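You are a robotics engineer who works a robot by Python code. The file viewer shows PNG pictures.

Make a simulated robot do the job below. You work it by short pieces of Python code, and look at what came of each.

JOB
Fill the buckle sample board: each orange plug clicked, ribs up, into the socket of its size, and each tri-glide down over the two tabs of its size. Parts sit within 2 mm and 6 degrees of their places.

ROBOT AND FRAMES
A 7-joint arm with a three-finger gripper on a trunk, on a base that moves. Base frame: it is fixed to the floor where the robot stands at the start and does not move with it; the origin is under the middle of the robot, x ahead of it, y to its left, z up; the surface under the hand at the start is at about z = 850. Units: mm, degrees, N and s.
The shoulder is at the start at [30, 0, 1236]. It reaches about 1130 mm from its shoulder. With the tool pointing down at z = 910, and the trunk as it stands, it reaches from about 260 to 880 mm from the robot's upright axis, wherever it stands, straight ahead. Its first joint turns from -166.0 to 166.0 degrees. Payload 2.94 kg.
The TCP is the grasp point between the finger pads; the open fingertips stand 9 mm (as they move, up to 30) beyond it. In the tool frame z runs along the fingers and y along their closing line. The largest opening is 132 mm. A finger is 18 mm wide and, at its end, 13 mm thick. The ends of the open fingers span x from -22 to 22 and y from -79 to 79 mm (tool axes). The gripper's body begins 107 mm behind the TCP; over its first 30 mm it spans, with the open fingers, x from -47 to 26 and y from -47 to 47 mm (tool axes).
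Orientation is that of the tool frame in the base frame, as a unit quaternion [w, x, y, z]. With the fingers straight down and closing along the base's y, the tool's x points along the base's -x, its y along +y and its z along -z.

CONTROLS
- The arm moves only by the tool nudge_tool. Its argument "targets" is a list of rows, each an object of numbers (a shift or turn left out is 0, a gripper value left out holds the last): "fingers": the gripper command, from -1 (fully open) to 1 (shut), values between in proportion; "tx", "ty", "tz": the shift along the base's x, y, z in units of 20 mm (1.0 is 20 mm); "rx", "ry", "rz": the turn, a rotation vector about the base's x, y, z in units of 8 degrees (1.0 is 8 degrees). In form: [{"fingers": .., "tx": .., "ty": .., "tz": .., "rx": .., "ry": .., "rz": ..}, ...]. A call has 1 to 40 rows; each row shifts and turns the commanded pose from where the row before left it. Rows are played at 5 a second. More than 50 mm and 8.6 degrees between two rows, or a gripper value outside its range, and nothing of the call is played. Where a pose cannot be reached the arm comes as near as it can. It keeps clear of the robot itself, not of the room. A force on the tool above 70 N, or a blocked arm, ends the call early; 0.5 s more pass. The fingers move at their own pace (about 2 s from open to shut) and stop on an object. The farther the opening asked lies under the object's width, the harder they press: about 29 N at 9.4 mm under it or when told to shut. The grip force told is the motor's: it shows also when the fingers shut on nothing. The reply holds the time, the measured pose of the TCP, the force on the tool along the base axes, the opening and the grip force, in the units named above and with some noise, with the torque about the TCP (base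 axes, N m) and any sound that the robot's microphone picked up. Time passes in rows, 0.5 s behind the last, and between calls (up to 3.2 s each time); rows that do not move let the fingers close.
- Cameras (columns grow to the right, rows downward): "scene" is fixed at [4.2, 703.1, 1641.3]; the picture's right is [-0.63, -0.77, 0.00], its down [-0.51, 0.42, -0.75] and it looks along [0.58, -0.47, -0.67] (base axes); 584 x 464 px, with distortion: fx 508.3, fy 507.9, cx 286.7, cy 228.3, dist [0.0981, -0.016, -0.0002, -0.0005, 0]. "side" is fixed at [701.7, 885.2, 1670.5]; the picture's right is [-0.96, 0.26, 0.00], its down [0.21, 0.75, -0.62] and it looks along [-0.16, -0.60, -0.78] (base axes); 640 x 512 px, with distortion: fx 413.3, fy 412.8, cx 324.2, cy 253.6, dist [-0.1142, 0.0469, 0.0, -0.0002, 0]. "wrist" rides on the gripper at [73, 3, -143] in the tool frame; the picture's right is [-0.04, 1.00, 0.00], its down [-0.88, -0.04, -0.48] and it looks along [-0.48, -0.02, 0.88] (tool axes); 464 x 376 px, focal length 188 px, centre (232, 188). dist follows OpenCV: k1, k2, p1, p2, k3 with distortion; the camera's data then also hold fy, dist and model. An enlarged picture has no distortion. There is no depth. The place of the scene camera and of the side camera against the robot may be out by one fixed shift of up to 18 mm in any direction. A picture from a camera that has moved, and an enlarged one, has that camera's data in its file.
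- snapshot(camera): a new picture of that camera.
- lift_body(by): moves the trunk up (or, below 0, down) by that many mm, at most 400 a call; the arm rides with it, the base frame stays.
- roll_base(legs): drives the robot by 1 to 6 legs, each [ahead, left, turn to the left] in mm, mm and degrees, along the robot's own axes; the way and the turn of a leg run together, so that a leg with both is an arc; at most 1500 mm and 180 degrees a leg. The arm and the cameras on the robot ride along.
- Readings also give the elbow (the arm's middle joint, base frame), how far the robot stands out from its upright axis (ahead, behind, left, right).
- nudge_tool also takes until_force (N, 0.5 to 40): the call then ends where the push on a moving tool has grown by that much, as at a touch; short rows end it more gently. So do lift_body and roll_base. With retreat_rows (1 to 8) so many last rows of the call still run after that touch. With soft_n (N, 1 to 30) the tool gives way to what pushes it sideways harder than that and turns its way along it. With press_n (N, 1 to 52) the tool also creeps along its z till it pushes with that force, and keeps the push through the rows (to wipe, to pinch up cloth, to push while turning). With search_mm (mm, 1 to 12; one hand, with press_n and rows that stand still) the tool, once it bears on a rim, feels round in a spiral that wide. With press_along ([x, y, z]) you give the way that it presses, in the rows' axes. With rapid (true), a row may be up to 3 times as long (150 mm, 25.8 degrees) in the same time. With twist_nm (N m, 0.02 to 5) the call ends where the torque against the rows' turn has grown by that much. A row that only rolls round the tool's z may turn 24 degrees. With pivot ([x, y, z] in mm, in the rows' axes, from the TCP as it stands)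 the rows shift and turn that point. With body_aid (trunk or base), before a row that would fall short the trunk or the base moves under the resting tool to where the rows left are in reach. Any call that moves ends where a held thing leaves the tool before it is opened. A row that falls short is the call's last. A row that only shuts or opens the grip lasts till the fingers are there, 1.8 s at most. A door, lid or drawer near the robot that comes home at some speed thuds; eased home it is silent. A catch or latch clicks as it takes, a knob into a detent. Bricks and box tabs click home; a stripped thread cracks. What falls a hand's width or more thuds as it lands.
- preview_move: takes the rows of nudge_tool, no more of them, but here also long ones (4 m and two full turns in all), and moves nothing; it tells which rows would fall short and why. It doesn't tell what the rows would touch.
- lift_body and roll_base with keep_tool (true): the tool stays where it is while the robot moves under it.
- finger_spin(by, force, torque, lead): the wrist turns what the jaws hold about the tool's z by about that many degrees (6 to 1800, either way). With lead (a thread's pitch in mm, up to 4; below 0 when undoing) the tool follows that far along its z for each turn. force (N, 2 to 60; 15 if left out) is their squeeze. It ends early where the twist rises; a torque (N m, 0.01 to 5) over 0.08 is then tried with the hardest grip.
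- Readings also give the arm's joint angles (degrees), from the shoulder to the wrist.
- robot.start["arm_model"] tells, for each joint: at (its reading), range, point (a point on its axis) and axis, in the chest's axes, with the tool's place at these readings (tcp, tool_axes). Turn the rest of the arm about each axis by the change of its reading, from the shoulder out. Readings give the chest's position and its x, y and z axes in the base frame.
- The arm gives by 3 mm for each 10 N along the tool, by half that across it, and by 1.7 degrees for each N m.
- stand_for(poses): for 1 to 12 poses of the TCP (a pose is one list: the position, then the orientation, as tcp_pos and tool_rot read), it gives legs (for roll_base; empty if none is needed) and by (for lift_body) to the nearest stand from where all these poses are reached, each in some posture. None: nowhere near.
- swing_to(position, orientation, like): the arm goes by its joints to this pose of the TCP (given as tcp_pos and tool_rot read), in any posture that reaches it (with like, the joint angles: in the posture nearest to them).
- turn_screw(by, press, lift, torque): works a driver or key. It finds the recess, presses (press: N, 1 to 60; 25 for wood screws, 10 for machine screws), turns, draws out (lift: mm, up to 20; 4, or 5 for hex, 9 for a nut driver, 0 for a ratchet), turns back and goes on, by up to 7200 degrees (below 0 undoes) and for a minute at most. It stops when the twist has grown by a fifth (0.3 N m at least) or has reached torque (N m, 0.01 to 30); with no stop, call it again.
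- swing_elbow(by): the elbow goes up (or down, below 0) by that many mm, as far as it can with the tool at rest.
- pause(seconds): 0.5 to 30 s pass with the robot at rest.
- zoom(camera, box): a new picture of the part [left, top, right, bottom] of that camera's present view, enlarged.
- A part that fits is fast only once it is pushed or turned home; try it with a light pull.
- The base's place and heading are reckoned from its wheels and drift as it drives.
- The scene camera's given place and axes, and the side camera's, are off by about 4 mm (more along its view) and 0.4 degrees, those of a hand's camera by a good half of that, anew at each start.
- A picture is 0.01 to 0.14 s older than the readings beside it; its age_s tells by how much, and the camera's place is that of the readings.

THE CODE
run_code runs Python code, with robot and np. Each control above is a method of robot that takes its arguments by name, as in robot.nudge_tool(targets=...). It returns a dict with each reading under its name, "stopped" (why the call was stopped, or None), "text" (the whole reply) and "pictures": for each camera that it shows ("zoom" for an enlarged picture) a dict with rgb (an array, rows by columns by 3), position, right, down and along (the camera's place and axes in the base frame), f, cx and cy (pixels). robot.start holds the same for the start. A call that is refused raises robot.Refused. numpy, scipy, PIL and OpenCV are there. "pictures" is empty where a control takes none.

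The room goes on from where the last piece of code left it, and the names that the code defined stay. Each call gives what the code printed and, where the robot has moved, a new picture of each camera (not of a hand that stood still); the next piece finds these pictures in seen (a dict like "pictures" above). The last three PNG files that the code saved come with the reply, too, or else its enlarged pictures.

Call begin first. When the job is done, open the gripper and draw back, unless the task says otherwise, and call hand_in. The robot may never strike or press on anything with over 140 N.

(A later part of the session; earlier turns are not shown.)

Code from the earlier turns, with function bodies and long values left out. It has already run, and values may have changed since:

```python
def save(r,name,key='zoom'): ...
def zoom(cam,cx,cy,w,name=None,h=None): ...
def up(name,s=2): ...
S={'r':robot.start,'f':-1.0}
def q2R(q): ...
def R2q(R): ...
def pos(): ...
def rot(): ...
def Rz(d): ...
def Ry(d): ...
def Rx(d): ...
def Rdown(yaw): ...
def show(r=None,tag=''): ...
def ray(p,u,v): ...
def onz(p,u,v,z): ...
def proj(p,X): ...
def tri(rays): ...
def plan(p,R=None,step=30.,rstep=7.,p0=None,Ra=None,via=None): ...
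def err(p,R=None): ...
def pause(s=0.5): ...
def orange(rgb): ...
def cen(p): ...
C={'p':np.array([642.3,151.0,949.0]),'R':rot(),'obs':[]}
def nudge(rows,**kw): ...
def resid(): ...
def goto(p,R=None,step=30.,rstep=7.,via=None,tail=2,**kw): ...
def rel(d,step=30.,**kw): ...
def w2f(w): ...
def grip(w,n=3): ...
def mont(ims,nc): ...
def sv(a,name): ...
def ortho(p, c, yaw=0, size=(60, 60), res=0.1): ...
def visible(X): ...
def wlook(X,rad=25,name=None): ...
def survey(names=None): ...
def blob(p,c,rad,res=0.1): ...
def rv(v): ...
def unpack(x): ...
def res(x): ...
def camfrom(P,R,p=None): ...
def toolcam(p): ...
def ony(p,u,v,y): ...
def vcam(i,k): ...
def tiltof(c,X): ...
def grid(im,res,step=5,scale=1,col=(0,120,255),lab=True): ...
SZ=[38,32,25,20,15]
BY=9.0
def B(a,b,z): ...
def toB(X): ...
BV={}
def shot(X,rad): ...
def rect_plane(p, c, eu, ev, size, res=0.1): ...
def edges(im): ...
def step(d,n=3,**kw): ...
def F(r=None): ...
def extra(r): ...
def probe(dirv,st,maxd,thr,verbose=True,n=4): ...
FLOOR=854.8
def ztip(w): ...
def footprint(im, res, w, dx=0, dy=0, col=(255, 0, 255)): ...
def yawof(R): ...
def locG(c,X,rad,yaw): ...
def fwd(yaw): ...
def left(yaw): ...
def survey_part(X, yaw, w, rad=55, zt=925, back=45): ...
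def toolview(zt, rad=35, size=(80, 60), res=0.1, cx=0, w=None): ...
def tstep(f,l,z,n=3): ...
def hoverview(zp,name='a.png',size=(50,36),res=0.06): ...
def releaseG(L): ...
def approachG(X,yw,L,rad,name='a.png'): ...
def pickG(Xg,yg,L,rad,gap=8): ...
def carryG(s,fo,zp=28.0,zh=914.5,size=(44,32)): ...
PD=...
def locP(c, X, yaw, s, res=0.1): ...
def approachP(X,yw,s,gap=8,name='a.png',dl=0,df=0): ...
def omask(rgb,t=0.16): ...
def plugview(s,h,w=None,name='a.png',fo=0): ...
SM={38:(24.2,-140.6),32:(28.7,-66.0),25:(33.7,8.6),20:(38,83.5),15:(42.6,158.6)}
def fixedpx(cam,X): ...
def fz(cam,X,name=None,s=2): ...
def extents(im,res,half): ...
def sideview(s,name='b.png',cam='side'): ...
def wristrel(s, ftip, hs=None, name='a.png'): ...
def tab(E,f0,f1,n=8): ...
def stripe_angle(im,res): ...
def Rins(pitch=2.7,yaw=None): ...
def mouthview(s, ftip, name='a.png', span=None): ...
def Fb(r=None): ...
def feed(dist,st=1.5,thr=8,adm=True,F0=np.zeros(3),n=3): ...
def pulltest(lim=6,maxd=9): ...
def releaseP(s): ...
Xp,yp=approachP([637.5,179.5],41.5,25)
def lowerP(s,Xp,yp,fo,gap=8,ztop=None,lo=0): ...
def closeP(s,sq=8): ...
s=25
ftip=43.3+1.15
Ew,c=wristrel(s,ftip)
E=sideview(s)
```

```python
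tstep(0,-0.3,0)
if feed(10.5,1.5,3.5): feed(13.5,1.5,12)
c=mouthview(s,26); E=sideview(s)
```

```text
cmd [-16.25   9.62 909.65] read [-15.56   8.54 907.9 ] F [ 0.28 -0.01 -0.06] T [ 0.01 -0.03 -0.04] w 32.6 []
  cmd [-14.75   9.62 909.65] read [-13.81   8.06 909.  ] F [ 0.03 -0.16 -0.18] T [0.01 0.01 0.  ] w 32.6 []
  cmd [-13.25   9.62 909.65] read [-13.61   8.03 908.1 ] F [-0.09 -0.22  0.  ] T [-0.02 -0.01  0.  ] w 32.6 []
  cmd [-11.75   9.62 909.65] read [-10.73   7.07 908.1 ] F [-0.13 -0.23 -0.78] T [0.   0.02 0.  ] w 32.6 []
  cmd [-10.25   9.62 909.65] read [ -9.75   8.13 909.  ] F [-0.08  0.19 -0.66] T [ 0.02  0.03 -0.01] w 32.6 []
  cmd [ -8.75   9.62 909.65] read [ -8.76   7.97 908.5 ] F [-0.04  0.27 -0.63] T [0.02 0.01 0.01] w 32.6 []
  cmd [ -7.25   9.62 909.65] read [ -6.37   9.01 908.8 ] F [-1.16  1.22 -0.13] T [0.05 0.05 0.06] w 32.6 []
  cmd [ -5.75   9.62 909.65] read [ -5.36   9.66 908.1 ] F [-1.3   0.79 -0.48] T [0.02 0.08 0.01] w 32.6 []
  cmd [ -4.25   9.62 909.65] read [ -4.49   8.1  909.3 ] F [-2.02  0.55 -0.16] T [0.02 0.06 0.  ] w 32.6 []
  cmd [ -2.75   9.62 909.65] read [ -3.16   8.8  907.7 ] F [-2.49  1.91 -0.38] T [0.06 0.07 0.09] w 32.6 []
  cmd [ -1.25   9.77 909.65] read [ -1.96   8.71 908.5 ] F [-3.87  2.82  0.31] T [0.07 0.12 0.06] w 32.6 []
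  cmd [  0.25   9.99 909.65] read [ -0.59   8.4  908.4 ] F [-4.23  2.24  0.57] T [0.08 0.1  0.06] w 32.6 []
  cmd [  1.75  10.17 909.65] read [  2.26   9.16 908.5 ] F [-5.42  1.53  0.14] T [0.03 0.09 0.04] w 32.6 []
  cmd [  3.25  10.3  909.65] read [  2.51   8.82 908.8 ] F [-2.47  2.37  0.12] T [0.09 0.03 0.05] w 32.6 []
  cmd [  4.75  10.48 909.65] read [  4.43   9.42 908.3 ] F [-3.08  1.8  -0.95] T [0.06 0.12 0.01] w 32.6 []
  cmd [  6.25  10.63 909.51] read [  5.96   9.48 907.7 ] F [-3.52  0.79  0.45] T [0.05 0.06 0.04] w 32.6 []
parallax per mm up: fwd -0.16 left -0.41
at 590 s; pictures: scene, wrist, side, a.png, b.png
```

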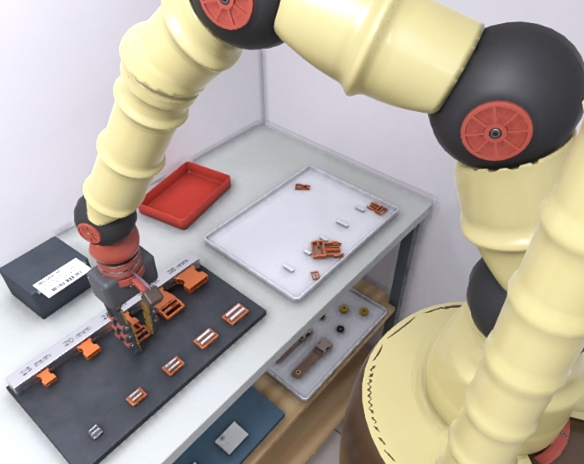

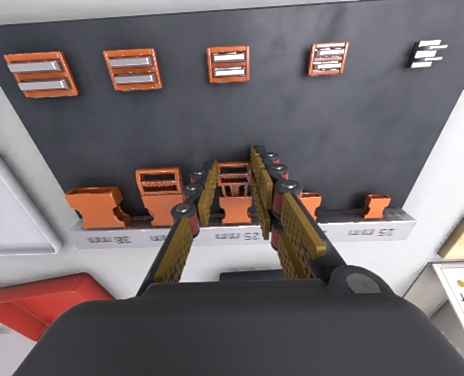

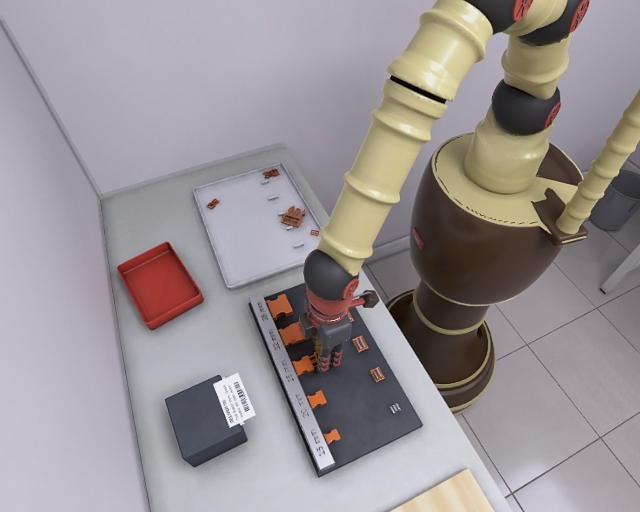

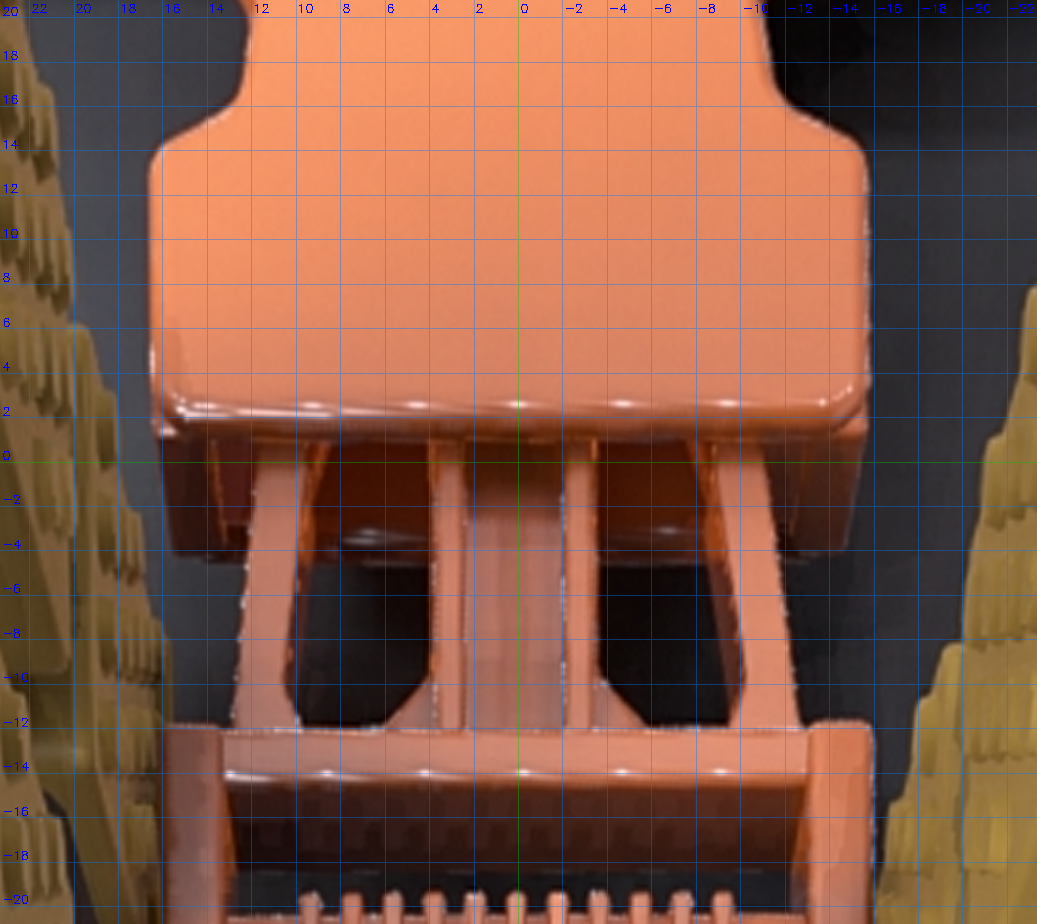

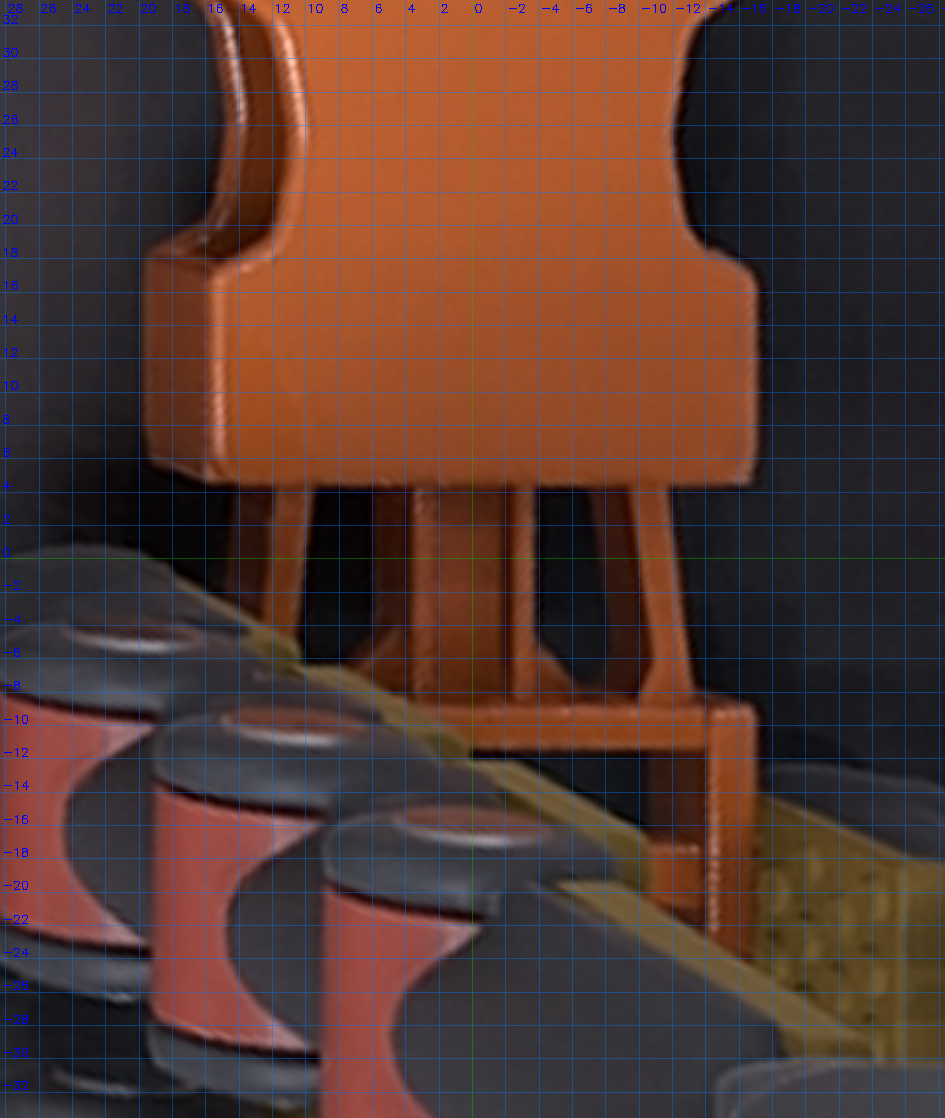

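```python
def regrip(s,back,sq=5):
    d=PD[s]
    tstep(-0.9,0,0); print(Fb())
    grip(d['W']+7,4)
    tstep(-back/2,0,0,n=0); tstep(-back/2,0,0)
    c=mouthview(s,26,span=50)
def pushhome(s,dist,sq=5,thr=11,extra_mm=2):
    d=PD[s]
    grip(d['W']+1.5,3); grip(d['W']-sq,5); show(); print(Fb())
    done=0; f=np.zeros(3); left_=None
    while done<dist:
        dl=np.clip(0.08*f[1],-0.4,0.4) if abs(f[1])>0.8 else 0
        dz=np.clip(0.15*f[2],-0.4,0.4) if abs(f[2])>0.8 else 0
        r=step(fwd(BY)*1.0+left(BY)*dl+[0,0,dz],3); done+=1; f=Fb(r); ex=extra(r)
        print('  cmd',toB(C['p']),'read',toB(pos()),'F',f,'w',r['width'],ex)
        if left_ is not None: left_-=1
        elif any('snap' in x or 'click' in x for x in ex): left_=extra_mm
        if left_==0 or r['stopped'] or -f[0]>thr: break
feed(3,1.5,9)
regrip(s,9.3)
```

```text
cmd [  7.75  10.63 909.51] read [  7.36   8.76 908.3 ] F [-3.    1.56 -0.02] T [0.03 0.08 0.04] w 32.6 []
  cmd [  9.25  10.75 909.51] read [ 11.16   9.07 908.7 ] F [-3.52  1.13  0.  ] T [0.02 0.11 0.  ] w 32.6 []
[ 1.    0.12 -0.7 ]
at 596 s; pictures: scene, wrist, side, a.png
```

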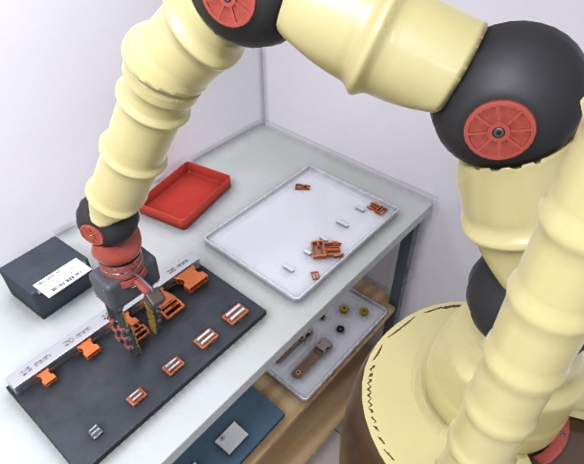

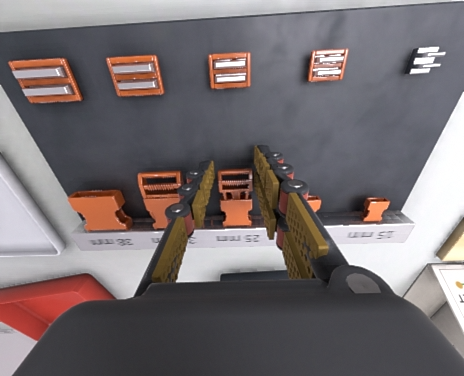

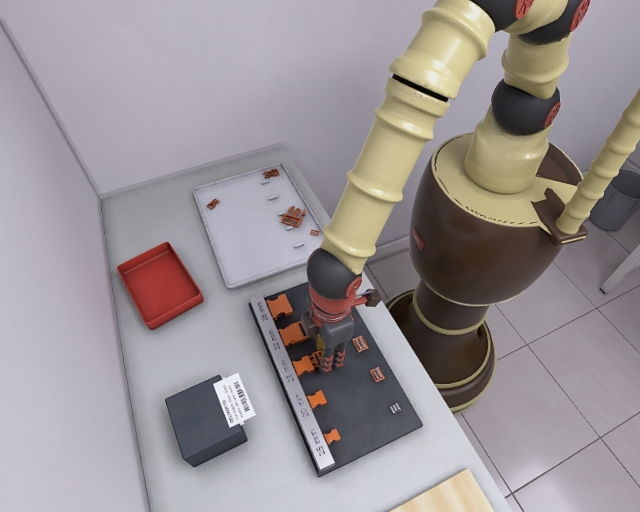

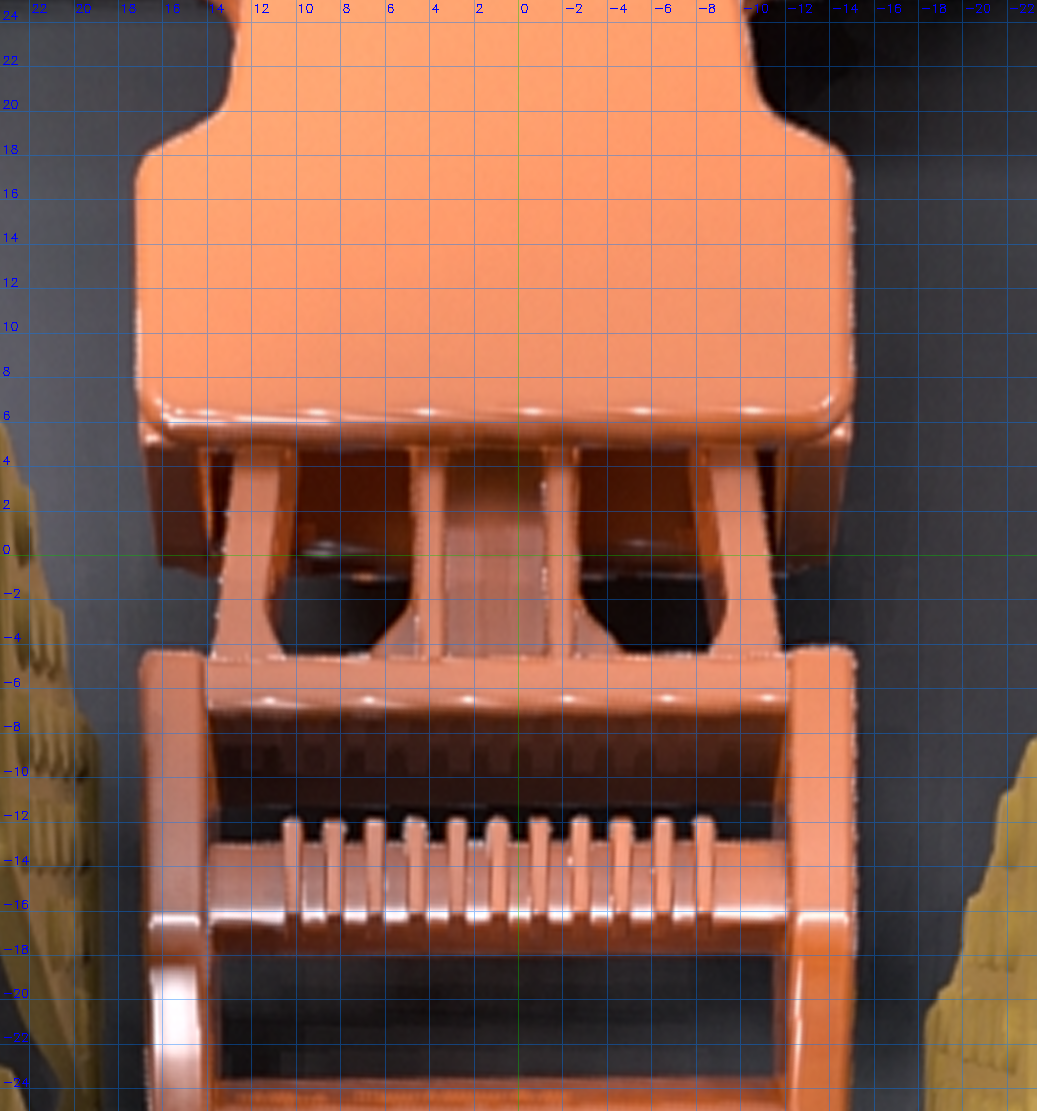

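```python
tstep(-2.2,0.7,0); c=mouthview(s,26,'c.png',span=50)
pushhome(s,16)
c=mouthview(s,26,span=50)
```

```text
t 600.3 p [597.0, 539.6, 908.7] ypr [ 8.95 -2.73 -0.33] F [-0.1, -1.1, 0.8] T [0.02, -0.02, 0.0] w 32.7 g 13.4 stop: None []
[-0.04 -0.19 -0.06]
  cmd [ -2.15  11.39 909.51] read [ -1.36   9.94 908.7 ] F [-0.56 -0.9  -0.17] w 32.7 []
  cmd [ -1.15  11.32 909.51] read [ -0.92  10.17 908.7 ] F [-2.03 -1.48  0.11] w 32.7 []
  cmd [ -0.15  11.2  909.51] read [ -0.09   9.63 907.5 ] F [-3.27 -1.36  0.44] w 32.7 []
  cmd [  0.85  11.09 909.51] read [  1.25  10.43 909.3 ] F [-3.37 -0.39  0.2 ] w 32.7 []
  cmd [  1.85  11.09 909.51] read [  3.27   9.81 907.2 ] F [-3.58  1.26  0.35] w 32.7 []
  cmd [  2.85  11.19 909.51] read [  3.13   9.53 907.3 ] F [-2.03  1.6  -0.09] w 32.7 []
  cmd [  3.85  11.32 909.51] read [  3.89   9.21 908.5 ] F [-3.46  0.73  0.34] w 32.7 []
  cmd [  4.85  11.32 909.51] read [  5.23  10.01 908.9 ] F [-2.41  0.87 -0.05] w 32.7 []
  cmd [  5.85  11.39 909.51] read [  6.03   8.06 908.3 ] F [-3.33  1.06  0.22] w 32.7 []
  cmd [  6.85  11.47 909.51] read [  8.59   8.86 908.  ] F [-2.94  0.81  0.2 ] w 32.7 ['heard: snap']
  cmd [  7.85  11.54 909.51] read [  8.61   8.96 908.  ] F [-3.16 -1.75  0.1 ] w 32.7 []
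  cmd [  8.85  11.4  909.51] read [  8.71   8.95 908.  ] F [-4.81 -0.33  0.71] w 32.7 []
at 611 s; pictures: scene, wrist, side, c.png, a.png
```

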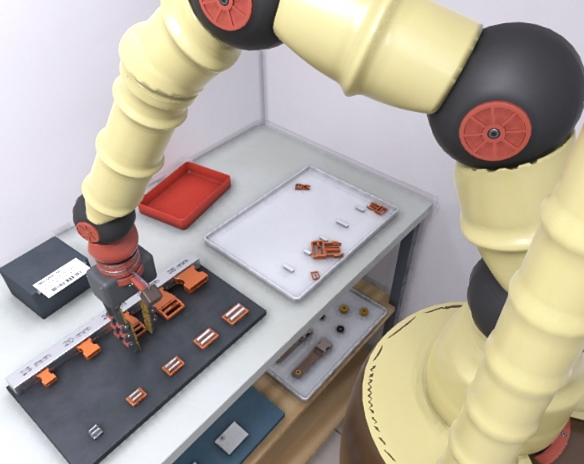

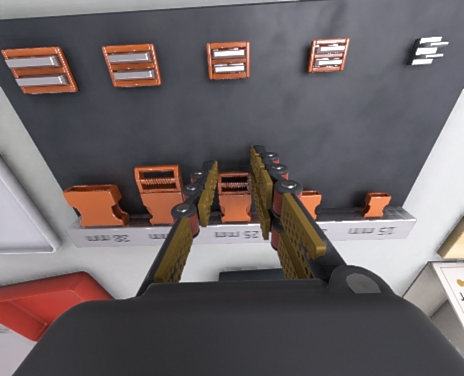

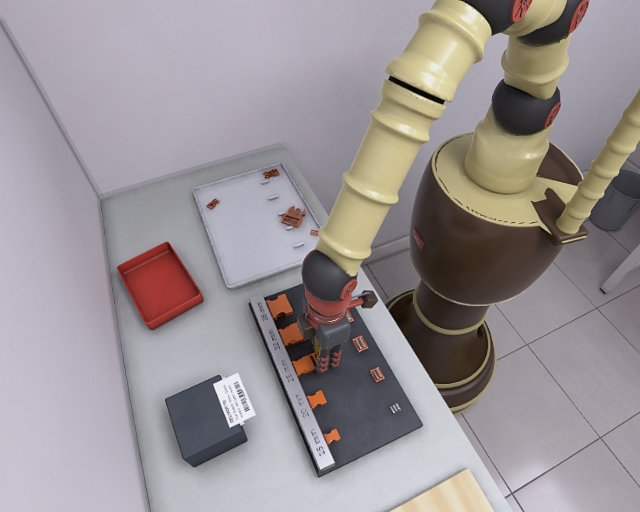

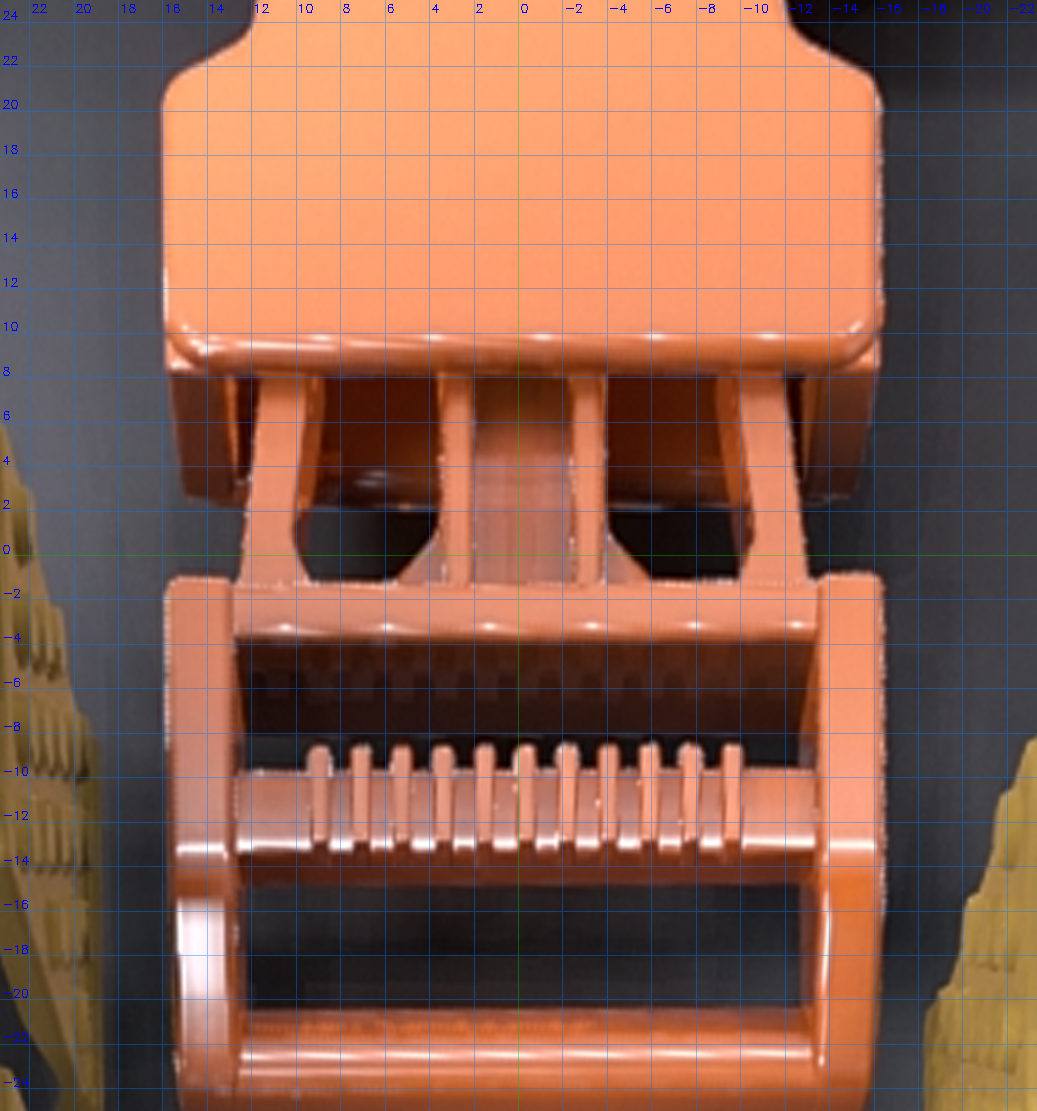

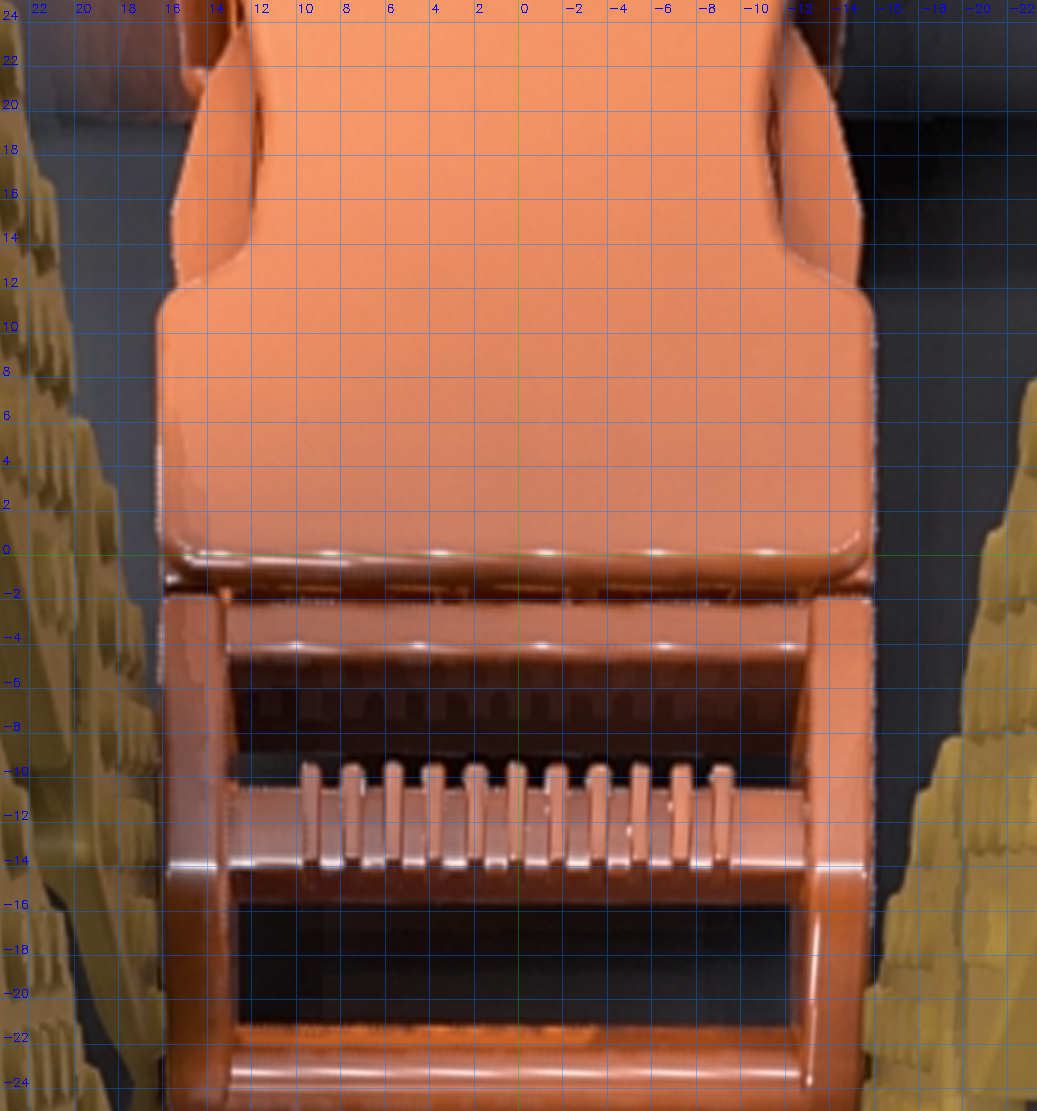

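```python
pulltest(5)
releaseP(25)
goto([600,250,970],Rdown(-50))
Xp,yp=approachP([584,129],-126.2,38)
```

```text
pull cmd [  7.85  11.4  909.51] read [  8.71   8.95 908.1 ] F [-5.15  0.39  1.17] []
  pull cmd [  6.85  11.4  909.51] read [  8.71   8.95 908.1 ] F [-2.5   0.05  0.14] []
  pull cmd [  5.85  11.4  909.51] read [  8.61   8.96 908.  ] F [ 1.6  -0.96  0.18] []
  pull cmd [  4.85  11.4  909.51] read [  8.41   9.   908.  ] F [ 5.62 -2.09 -0.09] []
  relaxed [-0.26 -0.82 -0.22]
[582.26 130.3  861.8 ] -126.04899759292604 [67.57 50.79  0.04] False (array([ 1.39, -2.65, -1.7 ]), array([ 0.2 ,  0.1 , -0.16]))
at 631 s; pictures: scene, wrist, side, a.png
```

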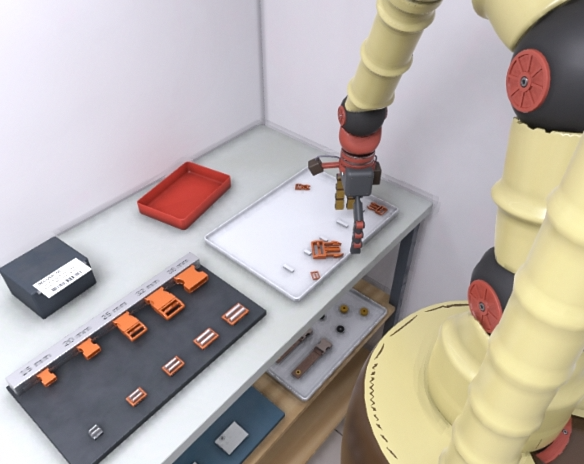

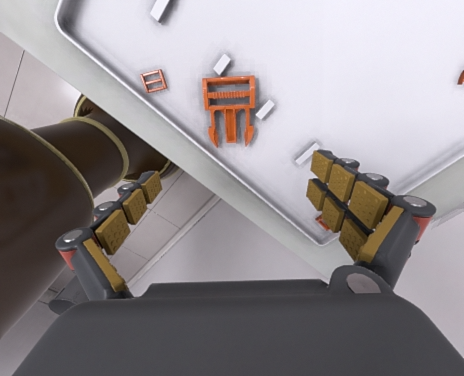

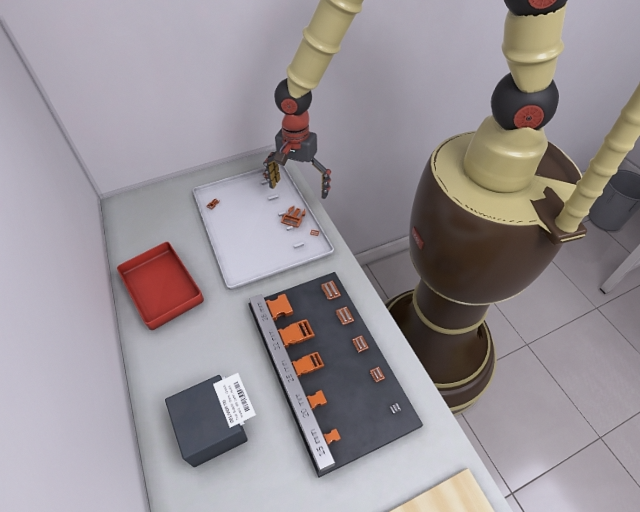

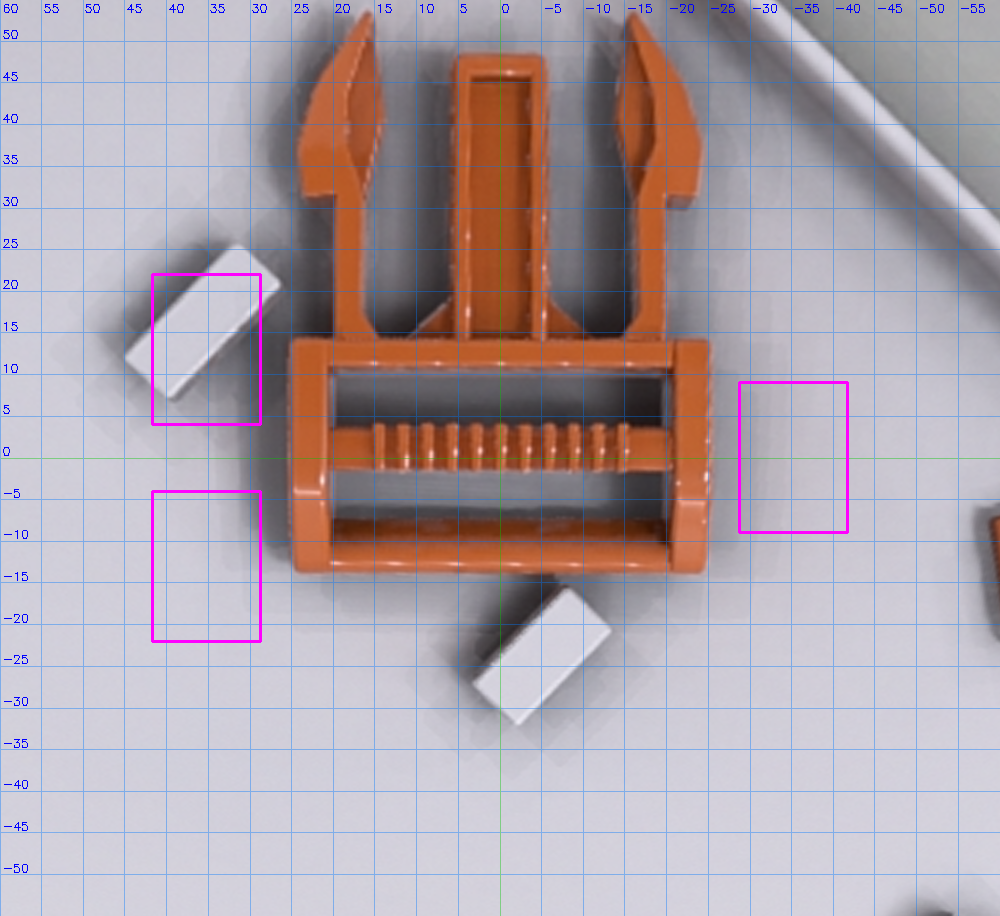

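```python
s=38; d=PD[s]
ok=lowerP(s,Xp,yp,2.0,ztop=893.6); print(ok); show()
fz('scene',[590,125,870],'b.png')
```

```text
offset [  1.4    1.55 -42.4 ] 9.869315550758984e-05 [68.9  50.6   0.01]
offset [  2.8  -0.2 -40.4] 0.00016984343528747559 [69.3  50.6   0.01]
offset [  1.4    0.25 -31.8 ] 0.0001701321016298607 [69.3  51.2   0.01] [584.22 131.15 893.6 ]
True
 t 642.3 p [585.9, 130.3, 891.8] ypr [-126.41   -0.05   -0.41] F [0.8, 1.4, -0.6] T [-0.01, 0.0, 0.02] w 57.9 g 0.1 stop: None []
at 642 s; pictures: scene, wrist, side, a.png, b.png
```

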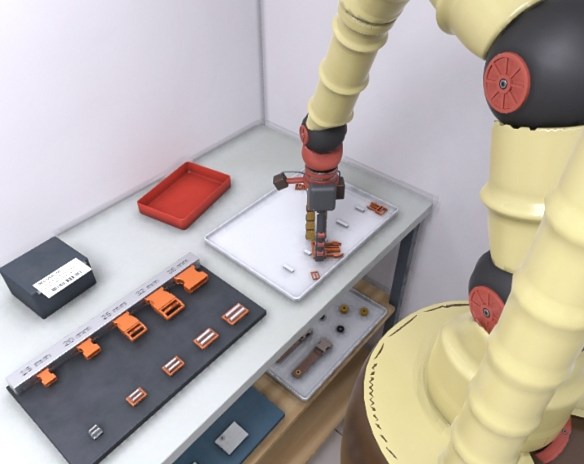

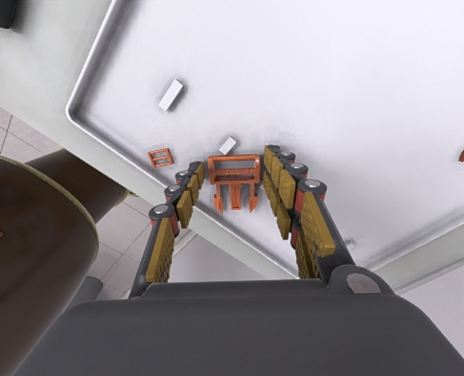

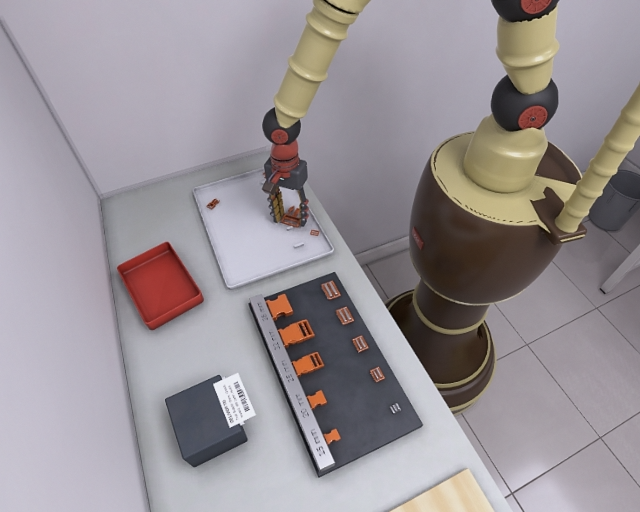

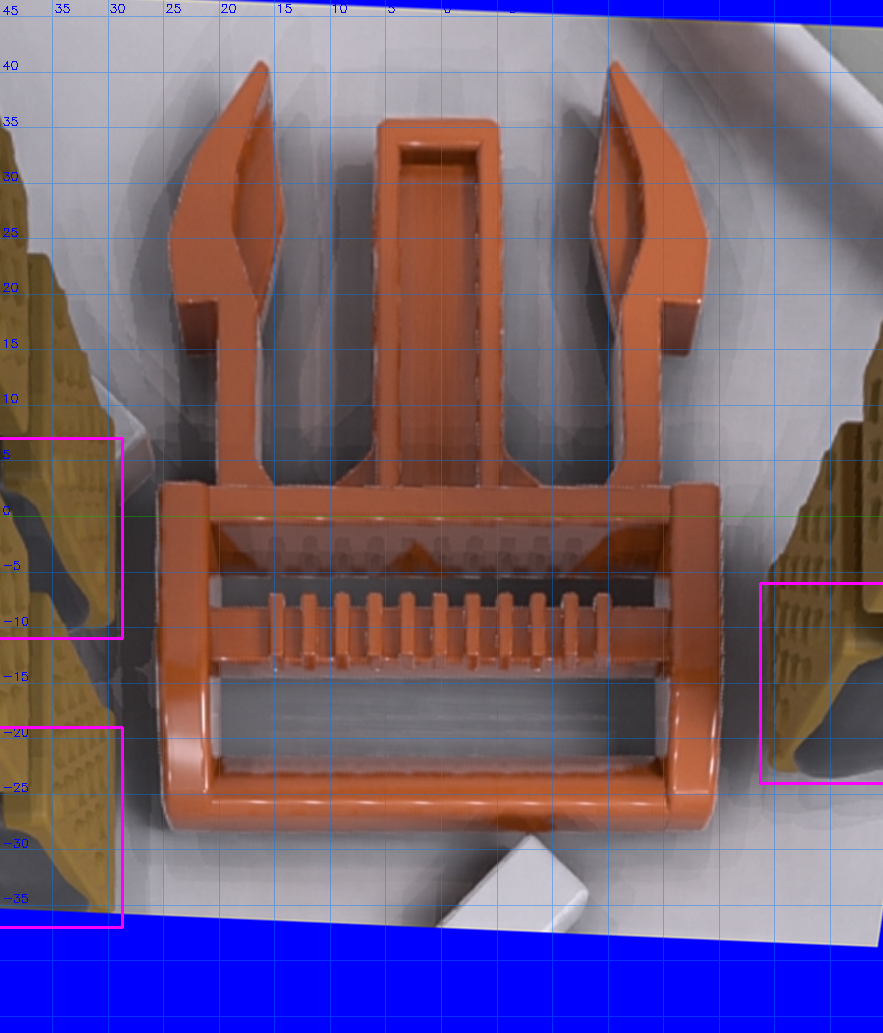

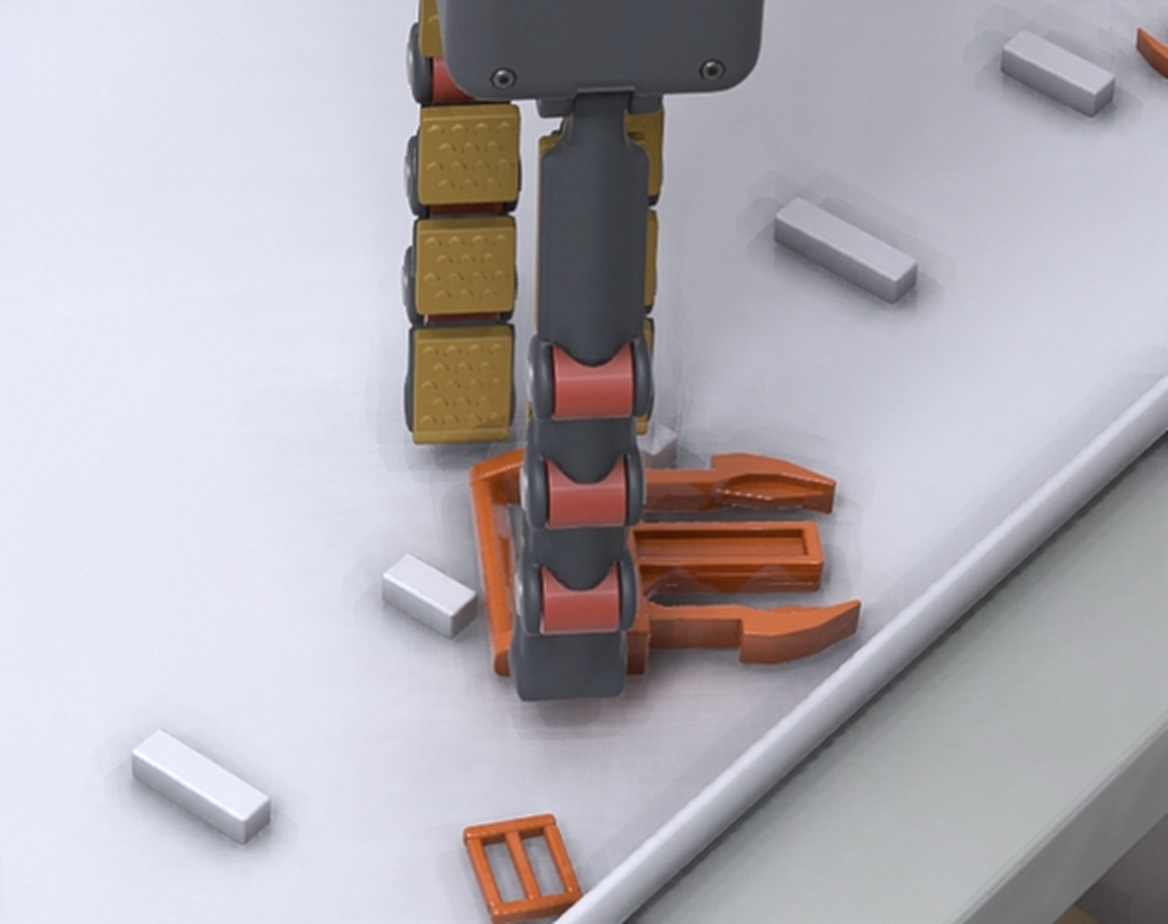

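```python
lg=probe([0,0,-1],0.6,3.0,0.9)
if lg[-1][2][2]>0.9: tstep(0,0,1.2)
print(C['p'],Fb()); zg=C['p'][2]
grip(d['W']+1.5,3); show()
grip(d['W']-8,5); show()
rel([0,0,25],step=3); show()
hP=zg-855.2-d['H']/2
o,y,e,c=plugview(s,hP); print(hP)
```

```text
cmd [584.22 131.15 893.  ] read [585.3 131.2 891.4] F [-0.07  0.29  0.23] []
  cmd [584.22 131.15 892.4 ] read [585.3 131.2 891.4] F [-0.16  0.52  0.29] []
  cmd [584.22 131.15 891.8 ] read [585.6 130.  890.4] F [-0.05  0.39  0.02] []
  cmd [584.22 131.15 891.2 ] read [585.8 130.3 889.9] F [-0.34  0.22  3.08] []
[584.22 131.15 892.4 ] [0.45 0.28 2.03]
 t 650.1 p [585.3, 129.9, 890.2] ypr [-126.25   -0.36   -0.31] F [-0.6, 0.2, 1.4] T [-0.14, -0.03, -0.06] w 51.5 g 0.0 stop: None []
 t 652.1 p [585.7, 130.2, 890.2] ypr [-126.25   -0.31   -0.16] F [1.7, -0.4, 2.7] T [-0.07, -0.03, 0.04] w 49.9 g 22.7 stop: None []
 t 654.4 p [585.7, 130.3, 916.1] ypr [-126.25   -0.36   -0.31] F [0.2, 0.4, 0.7] T [-0.01, 0.01, 0.03] w 49.9 g 22.3 stop: None []
30.200000000000045
at 654 s; pictures: scene, wrist, side, a.png
```

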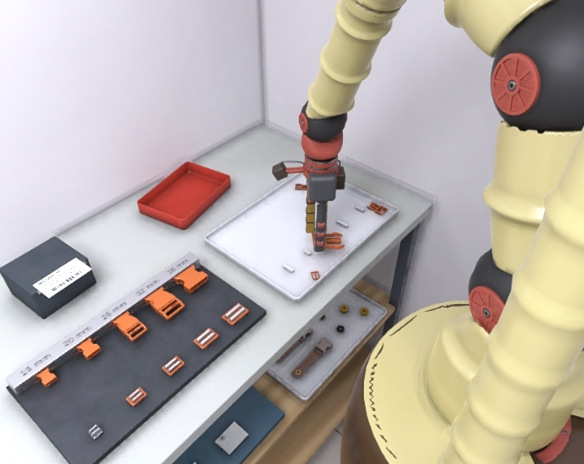

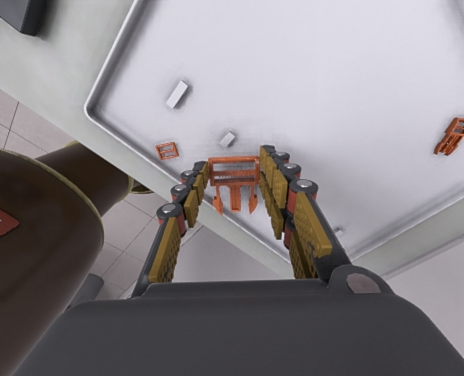

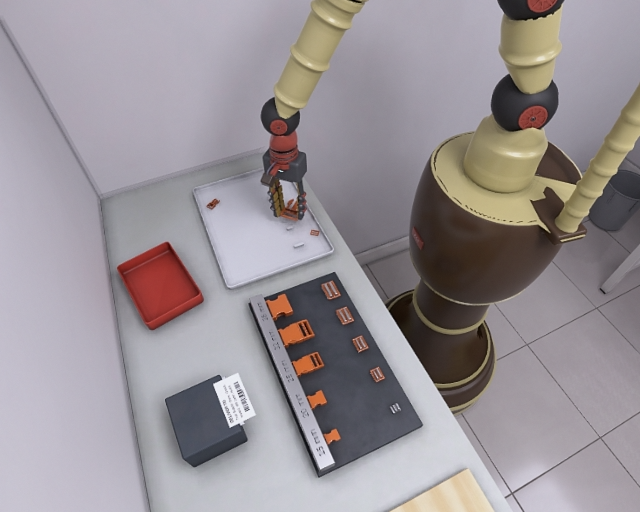

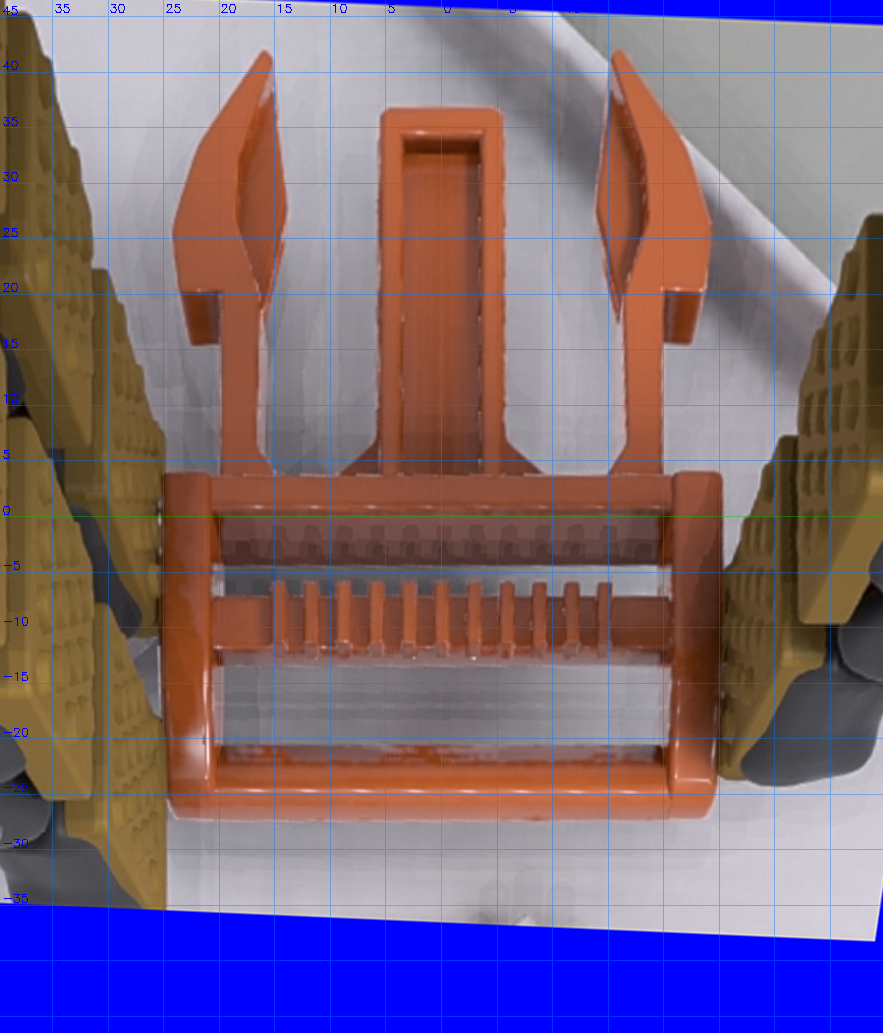

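```python
def mouthview(s,ftip,name='a.png',span=None):
    d=PD[s]; h=29.8-d['H']+S.get('dz',0)
    p=wlook(C['p']+fwd(BY)*ftip-[0,0,h+3],max(20,d['W']*0.7)); c=camfrom(np.zeros(3),Rz(-BY)@C['R'],p)
    res=0.07 if s>32 else 0.06 if s>25 else 0.045 if s>20 else 0.04
    im=grid(ortho(c,[ftip,0,-h],0,(d['W']+14,span or d['W']*0.6+22),res)[0],res,2); sv(im,name); return c
def wristrel(s,ftip,hs=None,name='a.png'):
    d=PD[s]; c=mouthview(s,ftip,name); res=0.05; h=29.8-d['H']+S.get('dz',0)
    im,_=ortho(c,[ftip,0,-h],0,(d['W']+14,d['Lp']*1.6),res)
    return extents(im,res,d['W']/2+2.5),c
S['dz']=6.3
rel([0,0,50]); ftip=56.4
goto([600,250,980],Rdown(-50))
goto(B(21.3-ftip-7,-139.6,960),Rins())
goto(B(21.3-ftip-7,-139.6,914.9),Rins(),step=10)
tstep(3,0,0); show(); print(resid())
Ew,c=wristrel(s,ftip); tab(Ew,15,-21,13)
E=sideview(s); tab(E,16,-32,17)
```

```text
t 664.1 p [584.0, 384.4, 915.1] ypr [ 8.83 -2.52 -0.08] F [-0.8, 0.6, 0.1] T [0.0, -0.02, 0.01] w 49.9 g 22.7 stop: None []
(array([ 0.78, -1.62,  0.2 ]), array([-0.11,  0.16, -0.47]))
   f 15.0  centre 0.43  width 49.10
   f 12.0  centre 0.32  width 48.70
   f 9.0  centre 0.43  width 49.10
   f 6.0  centre 0.50  width 48.75
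   f 3.0  centre 0.32  width 48.60
   f 0.0  centre 0.38  width 47.40
   f -3.0  centre 0.38  width 46.30
   f -6.0  centre 0.55  width 41.85
   f -9.0  centre 0.18  width 40.70
   f -12.0  centre 0.25  width 43.55
   f -15.0  centre 0.25  width 45.35
   f -18.0  centre 0.25  width 46.95
   f -21.0  centre 0.30  width 46.65
parallax per mm up: fwd -0.17 left -0.60
   f 16.0  centre 0.80  width 58.32
   f 13.0  centre 0.84  width 58.24
   f 10.0  centre 0.80  width 58.16
   f 7.0  centre 0.68  width 57.76
   f 4.0  centre -0.64  width 54.00
   f 1.0  centre nan  width nan
   f -2.0  centre 1.00  width 39.84
   f -5.0  centre 1.04  width 43.92
   f -8.0  centre 1.08  width 47.68
   f -11.0  centre 0.84  width 50.56
   f -14.0  centre 0.80  width 52.40
   f -17.0  centre 0.68  width 53.76
   f -20.0  centre 0.44  width 53.44
   f -23.0  centre -0.08  width 51.60
   f -26.0  centre 0.60  width 45.12
   f -29.0  centre 0.68  width 45.28
   f -32.0  centre 0.68  width 45.12
at 664 s; pictures: scene, wrist, side, a.png, b.png
```

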